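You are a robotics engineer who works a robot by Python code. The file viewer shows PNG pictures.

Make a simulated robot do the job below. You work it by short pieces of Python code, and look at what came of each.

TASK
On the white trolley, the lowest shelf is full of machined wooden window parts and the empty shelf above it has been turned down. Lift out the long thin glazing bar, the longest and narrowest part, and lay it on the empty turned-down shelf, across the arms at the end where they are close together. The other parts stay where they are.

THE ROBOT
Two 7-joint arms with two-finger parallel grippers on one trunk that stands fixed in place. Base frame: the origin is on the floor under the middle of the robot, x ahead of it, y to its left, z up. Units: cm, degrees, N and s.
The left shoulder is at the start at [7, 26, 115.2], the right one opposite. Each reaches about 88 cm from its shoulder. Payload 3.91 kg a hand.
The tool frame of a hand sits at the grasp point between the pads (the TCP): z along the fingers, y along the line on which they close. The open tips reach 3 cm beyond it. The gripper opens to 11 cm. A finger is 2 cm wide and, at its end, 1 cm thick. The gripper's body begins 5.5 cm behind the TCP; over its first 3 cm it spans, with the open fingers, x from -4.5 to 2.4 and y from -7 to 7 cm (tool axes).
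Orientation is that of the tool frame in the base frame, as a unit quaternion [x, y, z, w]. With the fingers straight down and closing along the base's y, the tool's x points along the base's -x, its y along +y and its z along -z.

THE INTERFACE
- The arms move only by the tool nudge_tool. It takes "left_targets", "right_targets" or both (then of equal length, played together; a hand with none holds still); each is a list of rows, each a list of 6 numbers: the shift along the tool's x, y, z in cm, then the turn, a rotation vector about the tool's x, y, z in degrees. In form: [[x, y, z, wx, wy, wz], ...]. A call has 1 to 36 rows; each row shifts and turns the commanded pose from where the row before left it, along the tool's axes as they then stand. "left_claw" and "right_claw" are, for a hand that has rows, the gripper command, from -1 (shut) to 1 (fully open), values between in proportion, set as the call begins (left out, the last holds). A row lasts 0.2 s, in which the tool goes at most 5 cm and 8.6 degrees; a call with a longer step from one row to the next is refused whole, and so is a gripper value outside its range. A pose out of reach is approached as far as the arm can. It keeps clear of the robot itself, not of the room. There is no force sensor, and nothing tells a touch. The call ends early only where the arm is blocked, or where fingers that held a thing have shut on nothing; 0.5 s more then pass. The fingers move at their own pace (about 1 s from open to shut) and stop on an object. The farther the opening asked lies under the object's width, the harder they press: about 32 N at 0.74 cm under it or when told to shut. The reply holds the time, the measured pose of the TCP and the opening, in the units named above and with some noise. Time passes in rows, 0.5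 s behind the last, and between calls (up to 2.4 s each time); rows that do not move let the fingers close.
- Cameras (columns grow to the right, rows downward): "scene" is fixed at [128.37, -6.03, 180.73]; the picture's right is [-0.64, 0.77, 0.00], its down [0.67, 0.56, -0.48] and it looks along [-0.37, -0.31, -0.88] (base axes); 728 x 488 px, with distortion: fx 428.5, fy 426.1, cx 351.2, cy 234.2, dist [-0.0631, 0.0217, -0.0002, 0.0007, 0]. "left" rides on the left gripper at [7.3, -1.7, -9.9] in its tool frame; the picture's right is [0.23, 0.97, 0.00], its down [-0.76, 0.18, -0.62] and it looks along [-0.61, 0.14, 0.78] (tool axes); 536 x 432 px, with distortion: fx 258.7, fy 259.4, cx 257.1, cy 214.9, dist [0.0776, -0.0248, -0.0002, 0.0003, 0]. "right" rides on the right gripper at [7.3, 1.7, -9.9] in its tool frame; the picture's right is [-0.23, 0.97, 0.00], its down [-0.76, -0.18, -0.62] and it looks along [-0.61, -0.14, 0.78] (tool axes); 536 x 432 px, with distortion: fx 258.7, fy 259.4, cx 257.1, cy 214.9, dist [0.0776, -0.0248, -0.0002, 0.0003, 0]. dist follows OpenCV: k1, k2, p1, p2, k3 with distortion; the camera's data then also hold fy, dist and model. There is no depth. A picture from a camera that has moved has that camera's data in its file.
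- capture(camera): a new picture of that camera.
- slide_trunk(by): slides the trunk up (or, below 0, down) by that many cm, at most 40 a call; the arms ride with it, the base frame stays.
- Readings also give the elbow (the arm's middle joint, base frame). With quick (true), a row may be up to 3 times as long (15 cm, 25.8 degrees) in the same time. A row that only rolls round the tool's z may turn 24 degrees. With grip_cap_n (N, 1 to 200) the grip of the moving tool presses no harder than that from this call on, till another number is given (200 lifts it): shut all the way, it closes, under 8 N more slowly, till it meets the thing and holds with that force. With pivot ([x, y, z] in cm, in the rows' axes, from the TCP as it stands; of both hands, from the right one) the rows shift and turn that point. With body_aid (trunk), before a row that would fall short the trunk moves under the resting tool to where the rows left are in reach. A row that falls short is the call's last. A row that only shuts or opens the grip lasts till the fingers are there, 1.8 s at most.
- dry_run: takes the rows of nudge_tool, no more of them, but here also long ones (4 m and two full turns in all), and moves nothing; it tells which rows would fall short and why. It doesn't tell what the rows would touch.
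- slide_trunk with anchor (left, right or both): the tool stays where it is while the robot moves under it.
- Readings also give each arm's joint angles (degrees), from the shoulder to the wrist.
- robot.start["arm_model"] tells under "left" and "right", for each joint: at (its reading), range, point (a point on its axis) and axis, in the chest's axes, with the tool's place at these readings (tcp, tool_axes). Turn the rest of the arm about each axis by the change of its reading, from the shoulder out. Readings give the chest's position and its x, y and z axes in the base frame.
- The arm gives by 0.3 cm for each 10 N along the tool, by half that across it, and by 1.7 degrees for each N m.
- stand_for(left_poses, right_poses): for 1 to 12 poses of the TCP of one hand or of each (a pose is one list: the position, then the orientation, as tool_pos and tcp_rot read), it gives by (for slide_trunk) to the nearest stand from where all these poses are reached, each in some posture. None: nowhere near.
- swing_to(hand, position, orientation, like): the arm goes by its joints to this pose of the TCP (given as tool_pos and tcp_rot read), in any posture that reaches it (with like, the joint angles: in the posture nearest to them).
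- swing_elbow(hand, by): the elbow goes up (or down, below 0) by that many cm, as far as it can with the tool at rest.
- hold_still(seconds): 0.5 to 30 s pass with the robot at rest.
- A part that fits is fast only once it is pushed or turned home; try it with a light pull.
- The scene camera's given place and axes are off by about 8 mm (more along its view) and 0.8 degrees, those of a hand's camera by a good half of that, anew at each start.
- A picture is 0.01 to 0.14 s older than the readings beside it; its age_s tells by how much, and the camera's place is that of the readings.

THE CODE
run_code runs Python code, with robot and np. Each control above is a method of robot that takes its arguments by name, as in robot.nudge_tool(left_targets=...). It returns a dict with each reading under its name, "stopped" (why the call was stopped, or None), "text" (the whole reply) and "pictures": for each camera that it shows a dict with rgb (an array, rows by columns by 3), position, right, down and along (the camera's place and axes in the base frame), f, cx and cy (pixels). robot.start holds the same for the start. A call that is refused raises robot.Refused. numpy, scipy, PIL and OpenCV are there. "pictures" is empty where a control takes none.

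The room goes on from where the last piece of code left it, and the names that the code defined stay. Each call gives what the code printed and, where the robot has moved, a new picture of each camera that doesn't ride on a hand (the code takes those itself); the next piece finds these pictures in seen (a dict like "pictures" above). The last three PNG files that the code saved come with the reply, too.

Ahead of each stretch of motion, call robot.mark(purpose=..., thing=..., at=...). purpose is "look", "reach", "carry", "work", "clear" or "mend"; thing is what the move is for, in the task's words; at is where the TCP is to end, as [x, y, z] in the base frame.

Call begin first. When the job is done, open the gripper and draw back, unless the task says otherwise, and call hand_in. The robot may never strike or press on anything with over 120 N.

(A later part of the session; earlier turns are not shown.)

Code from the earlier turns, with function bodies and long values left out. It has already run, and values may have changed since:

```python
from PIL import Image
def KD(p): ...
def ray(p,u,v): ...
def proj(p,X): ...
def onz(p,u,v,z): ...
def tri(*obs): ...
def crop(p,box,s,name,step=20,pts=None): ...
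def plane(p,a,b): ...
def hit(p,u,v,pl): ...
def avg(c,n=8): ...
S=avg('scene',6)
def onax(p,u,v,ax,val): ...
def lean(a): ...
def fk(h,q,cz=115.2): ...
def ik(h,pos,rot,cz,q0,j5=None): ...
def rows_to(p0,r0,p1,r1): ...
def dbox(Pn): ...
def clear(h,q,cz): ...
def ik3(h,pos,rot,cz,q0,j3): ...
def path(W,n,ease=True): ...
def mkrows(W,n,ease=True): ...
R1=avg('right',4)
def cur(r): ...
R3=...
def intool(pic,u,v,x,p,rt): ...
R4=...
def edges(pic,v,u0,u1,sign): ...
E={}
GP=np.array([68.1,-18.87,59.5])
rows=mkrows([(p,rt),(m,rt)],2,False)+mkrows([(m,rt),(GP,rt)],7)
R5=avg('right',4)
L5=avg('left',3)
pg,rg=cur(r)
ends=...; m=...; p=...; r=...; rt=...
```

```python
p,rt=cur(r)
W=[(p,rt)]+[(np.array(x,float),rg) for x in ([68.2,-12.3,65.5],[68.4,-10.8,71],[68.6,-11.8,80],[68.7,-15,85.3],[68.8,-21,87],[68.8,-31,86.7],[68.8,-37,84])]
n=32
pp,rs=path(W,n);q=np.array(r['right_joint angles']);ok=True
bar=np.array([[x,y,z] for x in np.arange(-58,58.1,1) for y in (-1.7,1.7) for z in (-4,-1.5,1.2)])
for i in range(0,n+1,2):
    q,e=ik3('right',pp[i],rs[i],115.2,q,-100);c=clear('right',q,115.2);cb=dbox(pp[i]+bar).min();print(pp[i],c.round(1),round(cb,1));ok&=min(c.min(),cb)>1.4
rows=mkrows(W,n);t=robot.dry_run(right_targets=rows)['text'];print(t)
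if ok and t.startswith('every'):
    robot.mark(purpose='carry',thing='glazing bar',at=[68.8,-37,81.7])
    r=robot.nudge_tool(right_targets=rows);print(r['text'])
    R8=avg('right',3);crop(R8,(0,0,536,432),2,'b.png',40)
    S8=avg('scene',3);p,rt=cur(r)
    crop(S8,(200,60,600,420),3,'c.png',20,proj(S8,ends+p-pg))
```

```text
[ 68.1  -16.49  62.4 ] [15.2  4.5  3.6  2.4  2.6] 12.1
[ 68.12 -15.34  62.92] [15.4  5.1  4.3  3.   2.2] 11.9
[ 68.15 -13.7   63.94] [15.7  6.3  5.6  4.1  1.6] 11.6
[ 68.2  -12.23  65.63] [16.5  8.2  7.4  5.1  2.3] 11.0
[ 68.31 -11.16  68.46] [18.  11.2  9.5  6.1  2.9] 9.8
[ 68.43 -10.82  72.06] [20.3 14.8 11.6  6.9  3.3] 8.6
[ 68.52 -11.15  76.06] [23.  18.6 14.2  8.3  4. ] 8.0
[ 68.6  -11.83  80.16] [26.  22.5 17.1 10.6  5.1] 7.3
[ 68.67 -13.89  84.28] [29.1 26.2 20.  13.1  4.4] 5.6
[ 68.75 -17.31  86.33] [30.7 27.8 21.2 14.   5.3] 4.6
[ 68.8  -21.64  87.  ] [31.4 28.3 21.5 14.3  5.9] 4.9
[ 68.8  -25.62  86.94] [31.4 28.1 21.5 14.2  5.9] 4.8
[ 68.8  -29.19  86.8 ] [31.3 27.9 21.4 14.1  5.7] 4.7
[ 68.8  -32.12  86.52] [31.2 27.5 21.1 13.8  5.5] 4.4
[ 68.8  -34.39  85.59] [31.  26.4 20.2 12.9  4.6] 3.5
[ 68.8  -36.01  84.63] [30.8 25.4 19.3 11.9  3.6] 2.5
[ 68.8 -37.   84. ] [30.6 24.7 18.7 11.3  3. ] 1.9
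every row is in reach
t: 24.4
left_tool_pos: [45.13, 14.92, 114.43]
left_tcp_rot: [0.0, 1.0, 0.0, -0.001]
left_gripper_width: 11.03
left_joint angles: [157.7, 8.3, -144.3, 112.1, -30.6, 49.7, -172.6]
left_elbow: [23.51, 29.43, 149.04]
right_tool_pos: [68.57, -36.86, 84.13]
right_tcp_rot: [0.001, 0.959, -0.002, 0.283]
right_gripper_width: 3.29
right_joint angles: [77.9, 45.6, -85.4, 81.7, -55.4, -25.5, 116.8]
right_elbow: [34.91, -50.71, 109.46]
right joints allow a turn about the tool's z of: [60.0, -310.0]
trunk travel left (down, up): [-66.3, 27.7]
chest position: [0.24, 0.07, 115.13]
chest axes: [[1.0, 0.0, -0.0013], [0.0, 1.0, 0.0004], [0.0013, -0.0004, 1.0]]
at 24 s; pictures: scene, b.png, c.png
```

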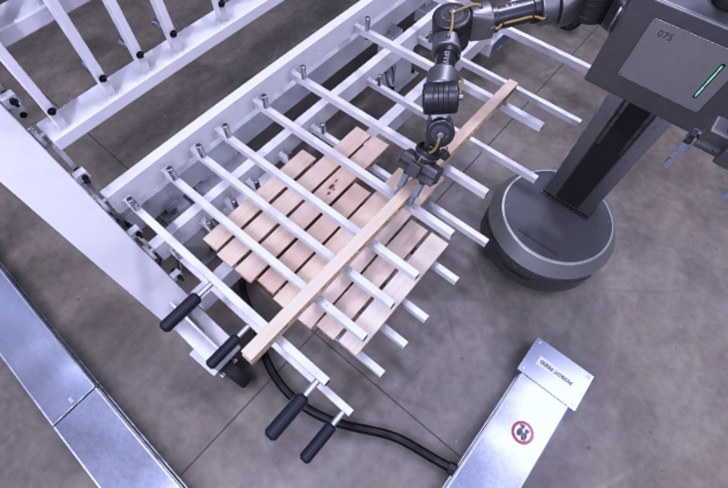

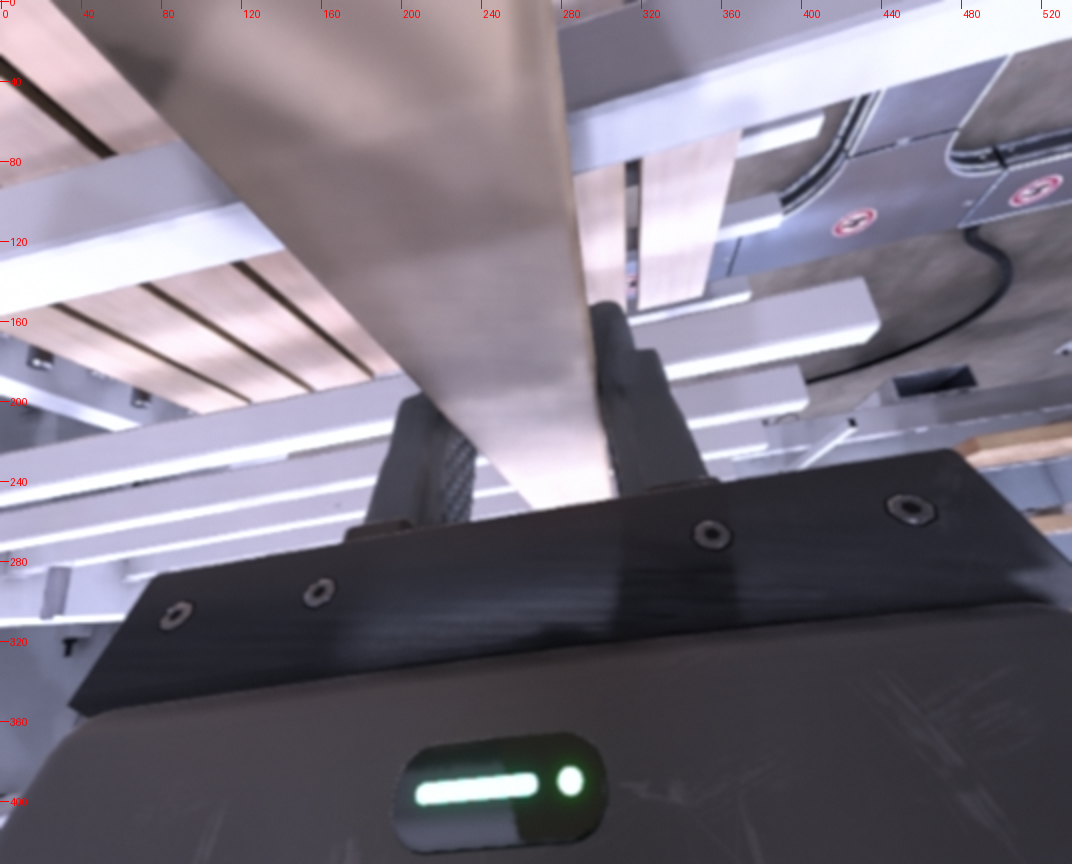

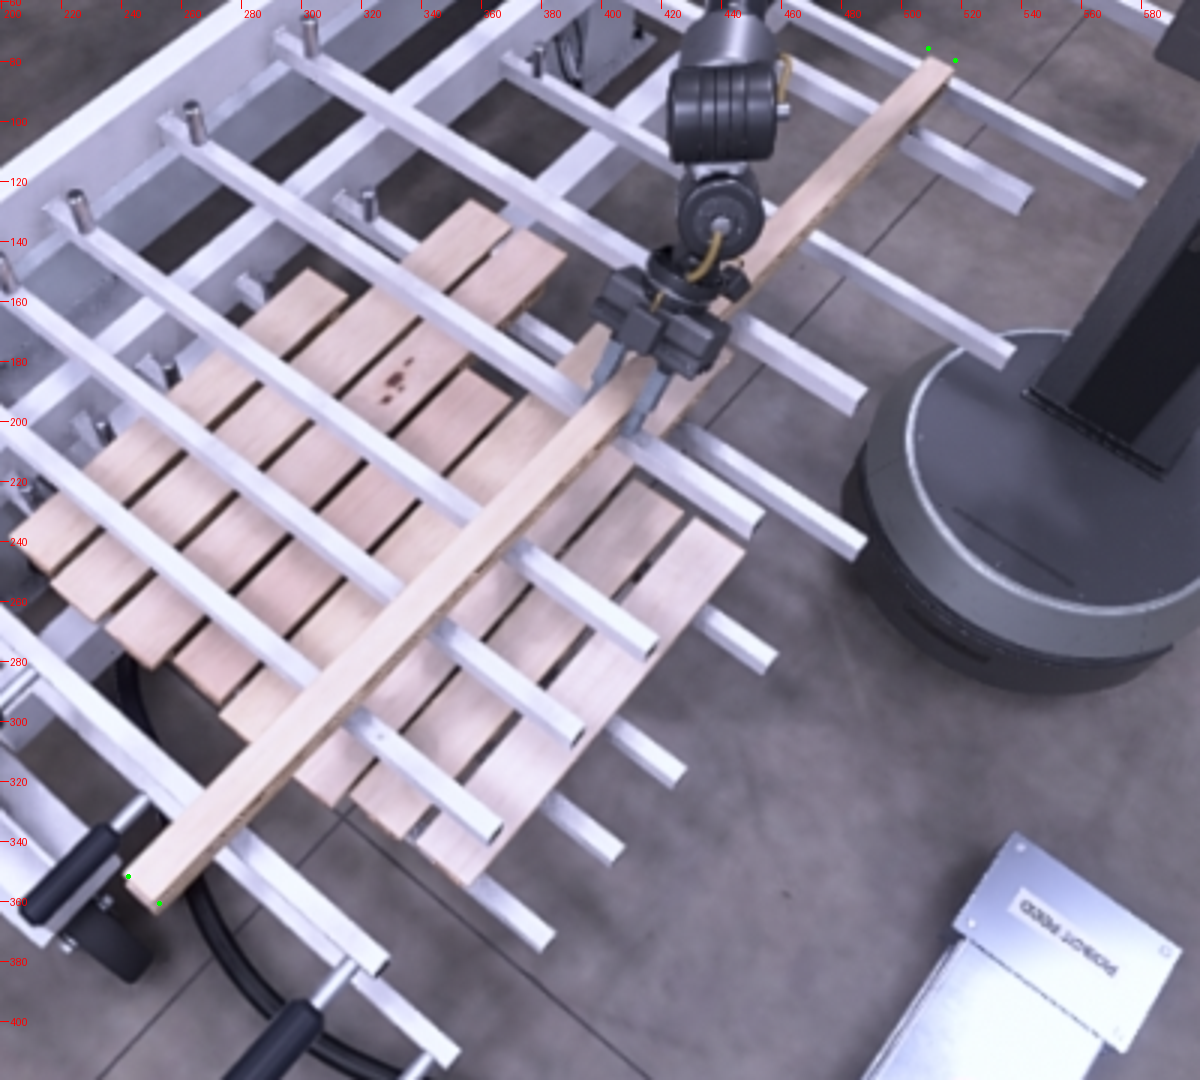

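```python
p,rt=cur(r)
T=np.array([68.7,-37,81.7])
robot.mark(purpose='carry',thing='glazing bar',at=T.tolist())
r=robot.nudge_tool(right_targets=mkrows([(p,rt),(T,rg)],8));print(r['text'])
R9=avg('right',3);crop(R9,(0,0,536,432),2,'b.png',40)
S9=avg('scene',3);p,rt=cur(r)
crop(S9,(200,60,600,420),3,'c.png',20,proj(S9,ends+p-pg))
```

```text
t: 26.2
left_tool_pos: [45.05, 15.01, 114.54]
left_tcp_rot: [0.0, 1.0, 0.0, -0.001]
left_gripper_width: 11.03
left_joint angles: [157.6, 8.3, -144.3, 112.3, -30.6, 49.5, -172.5]
left_elbow: [23.54, 29.51, 149.22]
right_tool_pos: [68.65, -37.02, 82.04]
right_tcp_rot: [0.0, 0.961, 0.001, 0.276]
right_gripper_width: 3.29
right_joint angles: [76.6, 44.5, -87.1, 78.9, -52.7, -24.1, 115.4]
right_elbow: [35.33, -50.26, 108.84]
right joints allow a turn about the tool's z of: [340.0, -310.0]
trunk travel left (down, up): [-66.3, 27.7]
chest position: [0.05, -0.03, 115.27]
chest axes: [[1.0, 0.0, -0.0002], [0.0, 1.0, 0.0], [0.0002, 0.0, 1.0]]
at 26 s; pictures: scene, b.png, c.png
```

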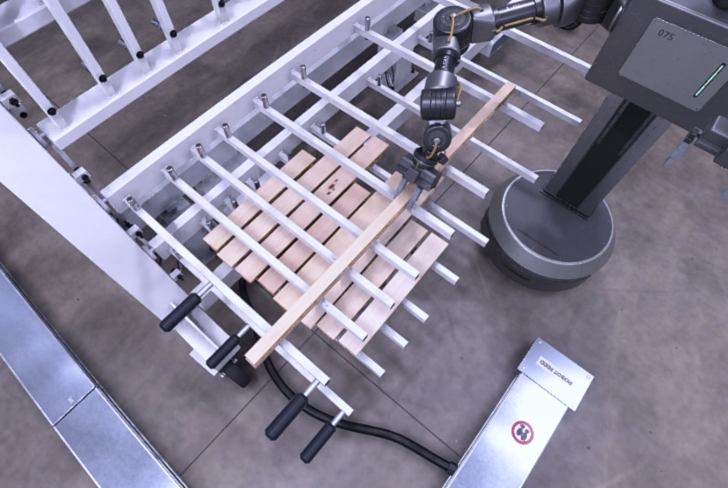

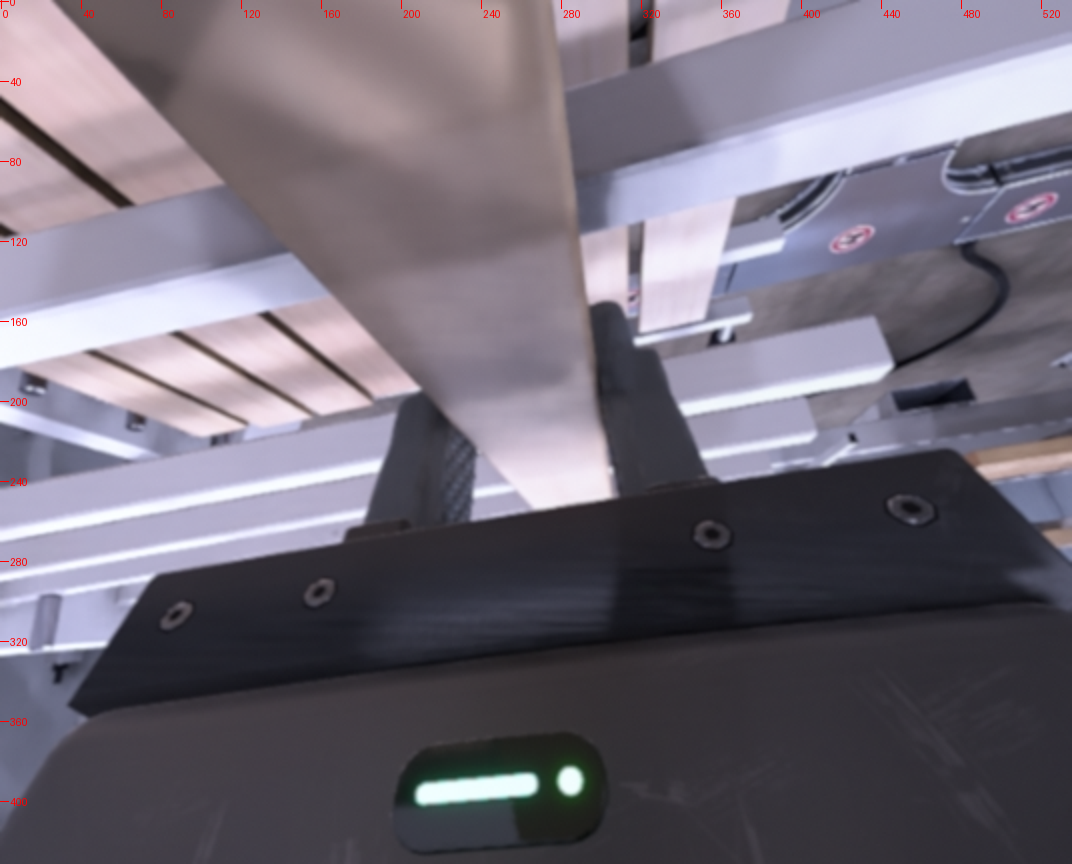

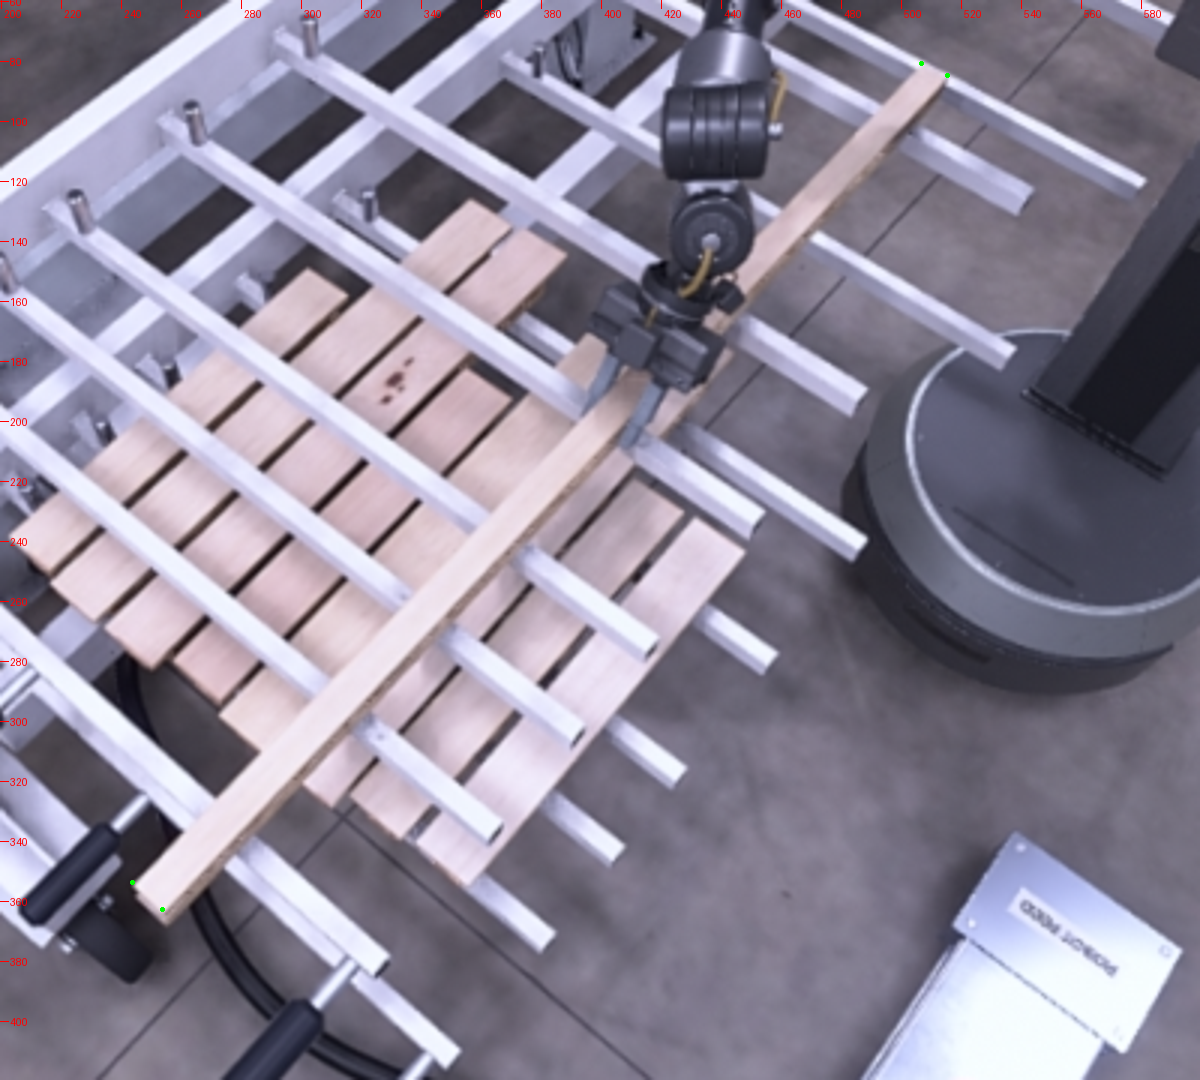

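```python
p,rt=cur(r)
T=np.array([61,-37,97.])
rows=[[0.]*6]*3+mkrows([(p,rt),(T,rt)],8)
t=robot.dry_run(right_targets=rows)['text'];print(t)
if t.startswith('every'):
    robot.mark(purpose='clear',thing='glazing bar',at=T.tolist())
    r=robot.nudge_tool(right_targets=rows,right_claw=1);print(r['text'])
    R10=avg('right',3);crop(R10,(0,0,536,432),2,'b.png',40)
    S10=avg('scene',6)
    crop(S10,(180,40,600,420),3,'c.png',20)
    d=np.abs(S10['rgb']/S10['rgb'].mean()-S['rgb']/S['rgb'].mean()).mean(2)*600
    Image.fromarray(np.clip(d,0,255).astype(np.uint8)).resize((1456,976)).save('a.png')
```

```text
every row is in reach
t: 30.2
left_tool_pos: [45.06, 15.01, 114.54]
left_tcp_rot: [0.0, 1.0, 0.0, -0.001]
left_gripper_width: 11.03
left_joint angles: [157.9, 8.3, -144.3, 111.9, -30.7, 50.0, -172.7]
left_elbow: [23.5, 29.75, 149.0]
right_tool_pos: [61.1, -36.88, 96.99]
right_tcp_rot: [0.001, 0.962, 0.001, 0.274]
right_gripper_width: 10.94
right_joint angles: [97.5, 53.4, -90.4, 103.9, -73.5, -18.5, 137.9]
right_elbow: [31.76, -54.71, 117.97]
right joints allow a turn about the tool's z of: [30.0, -320.0]
trunk travel left (down, up): [-66.3, 27.7]
chest position: [0.04, -0.03, 114.97]
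chest axes: [[1.0, 0.0, -0.0003], [0.0, 1.0, 0.0001], [0.0003, -0.0001, 1.0]]
at 30 s; pictures: scene, b.png, c.png, a.png
```

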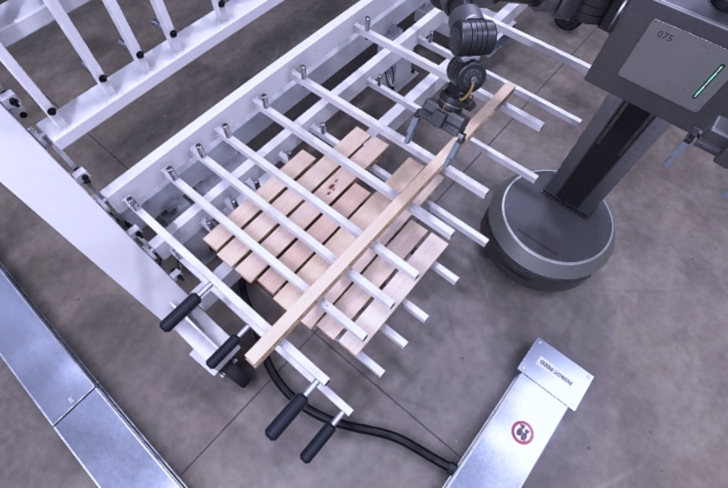

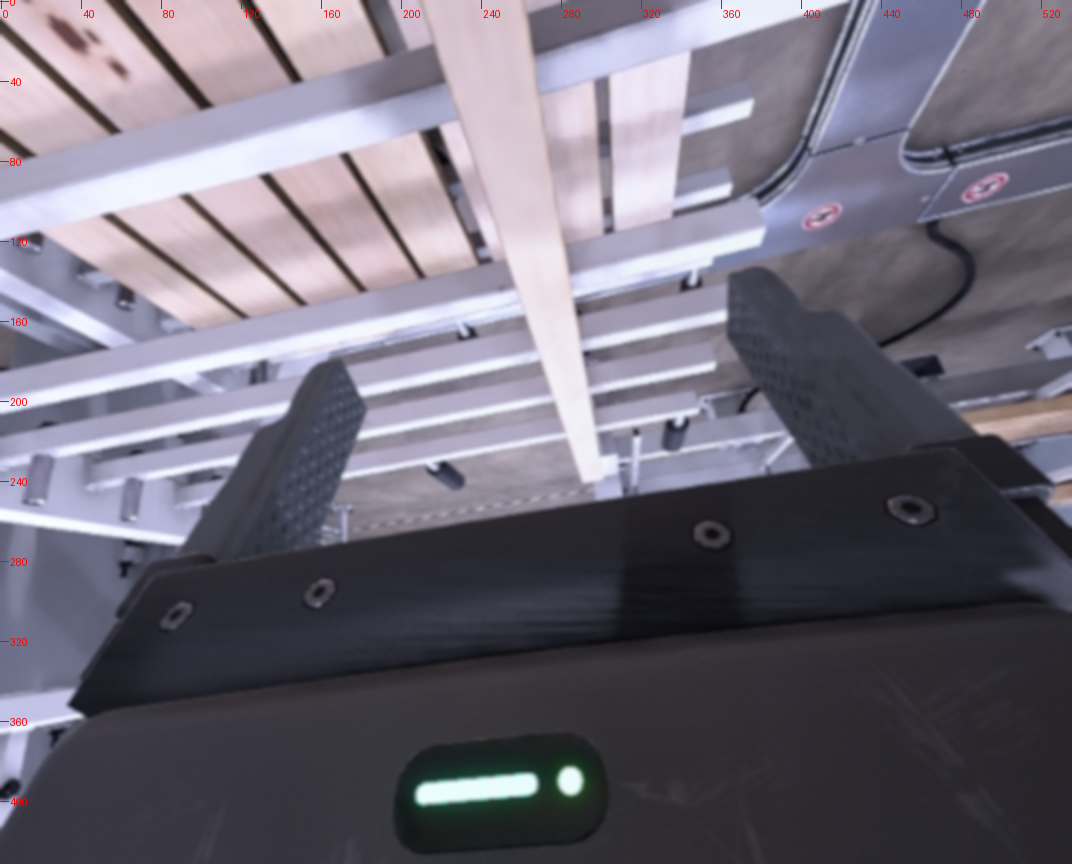

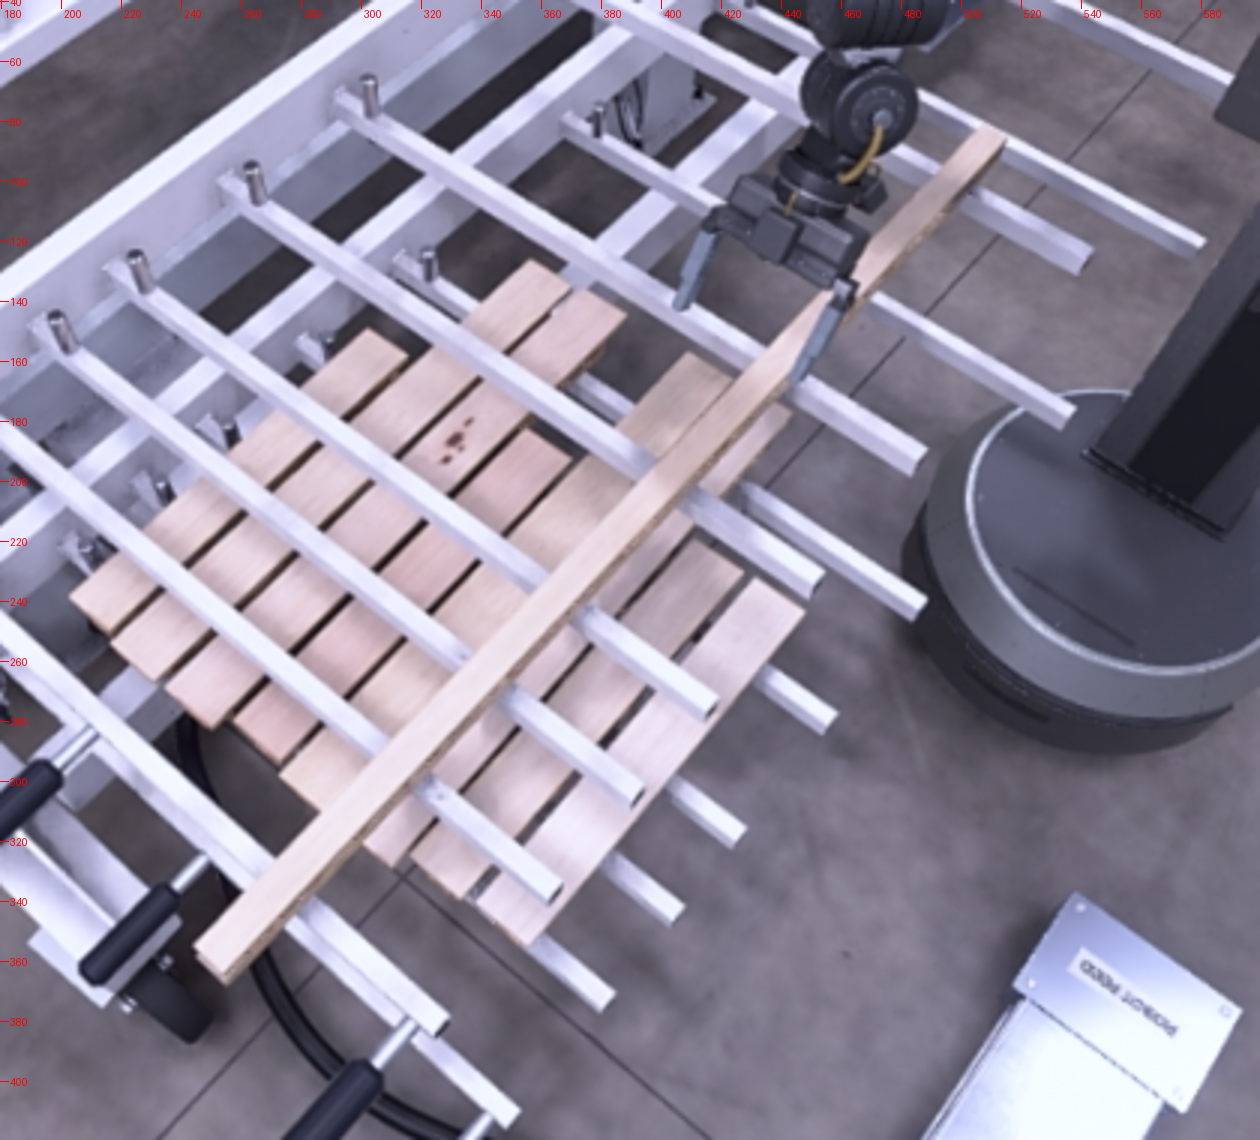

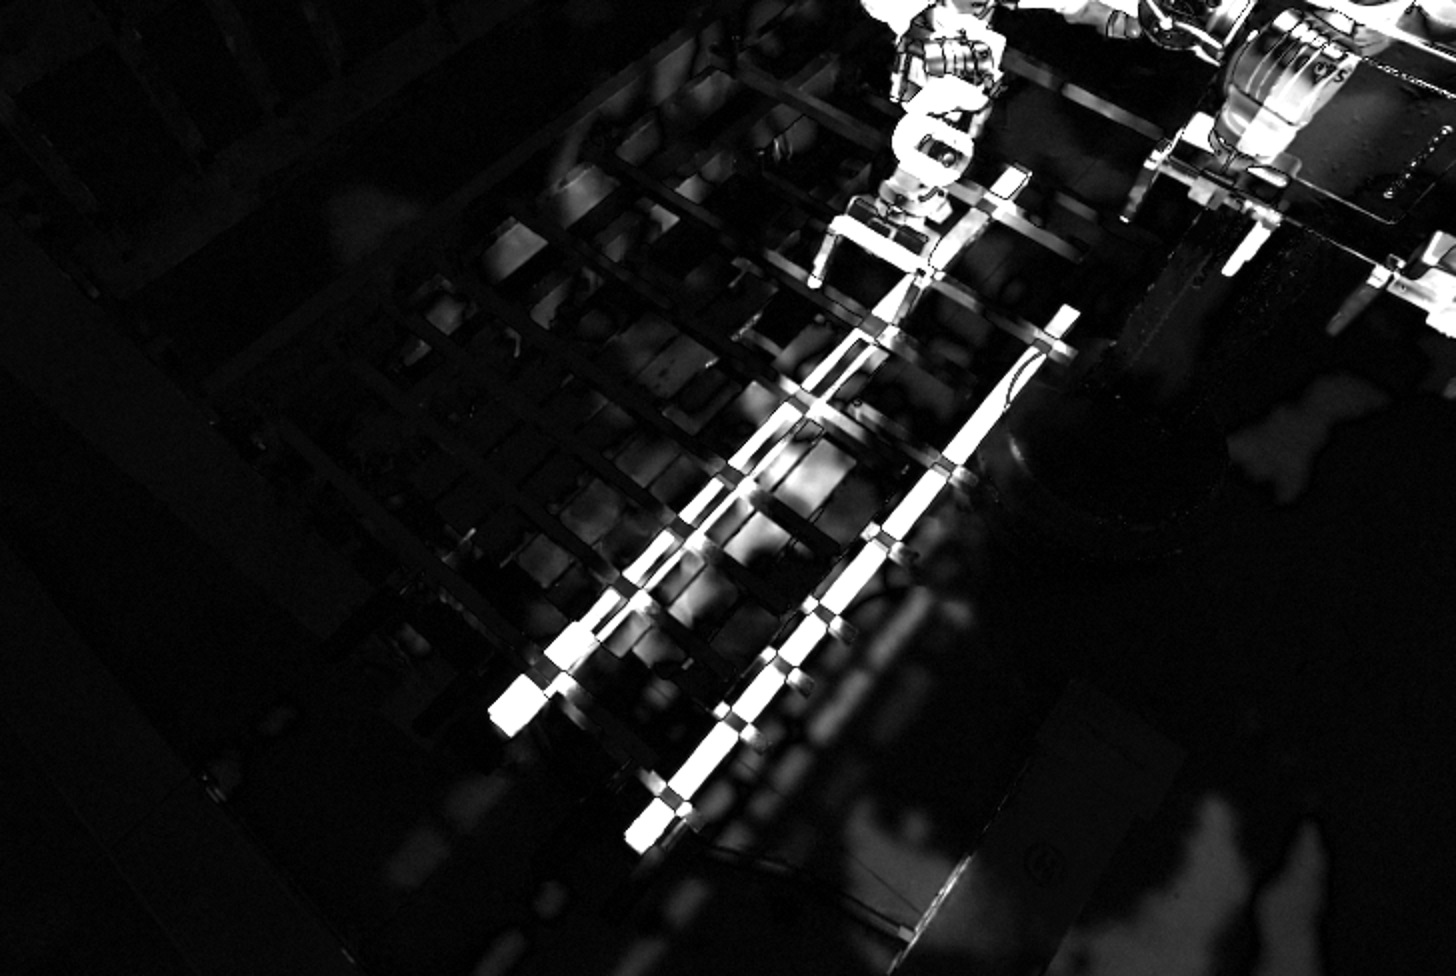

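Request:
hand_in()

```text
Handed in.
```

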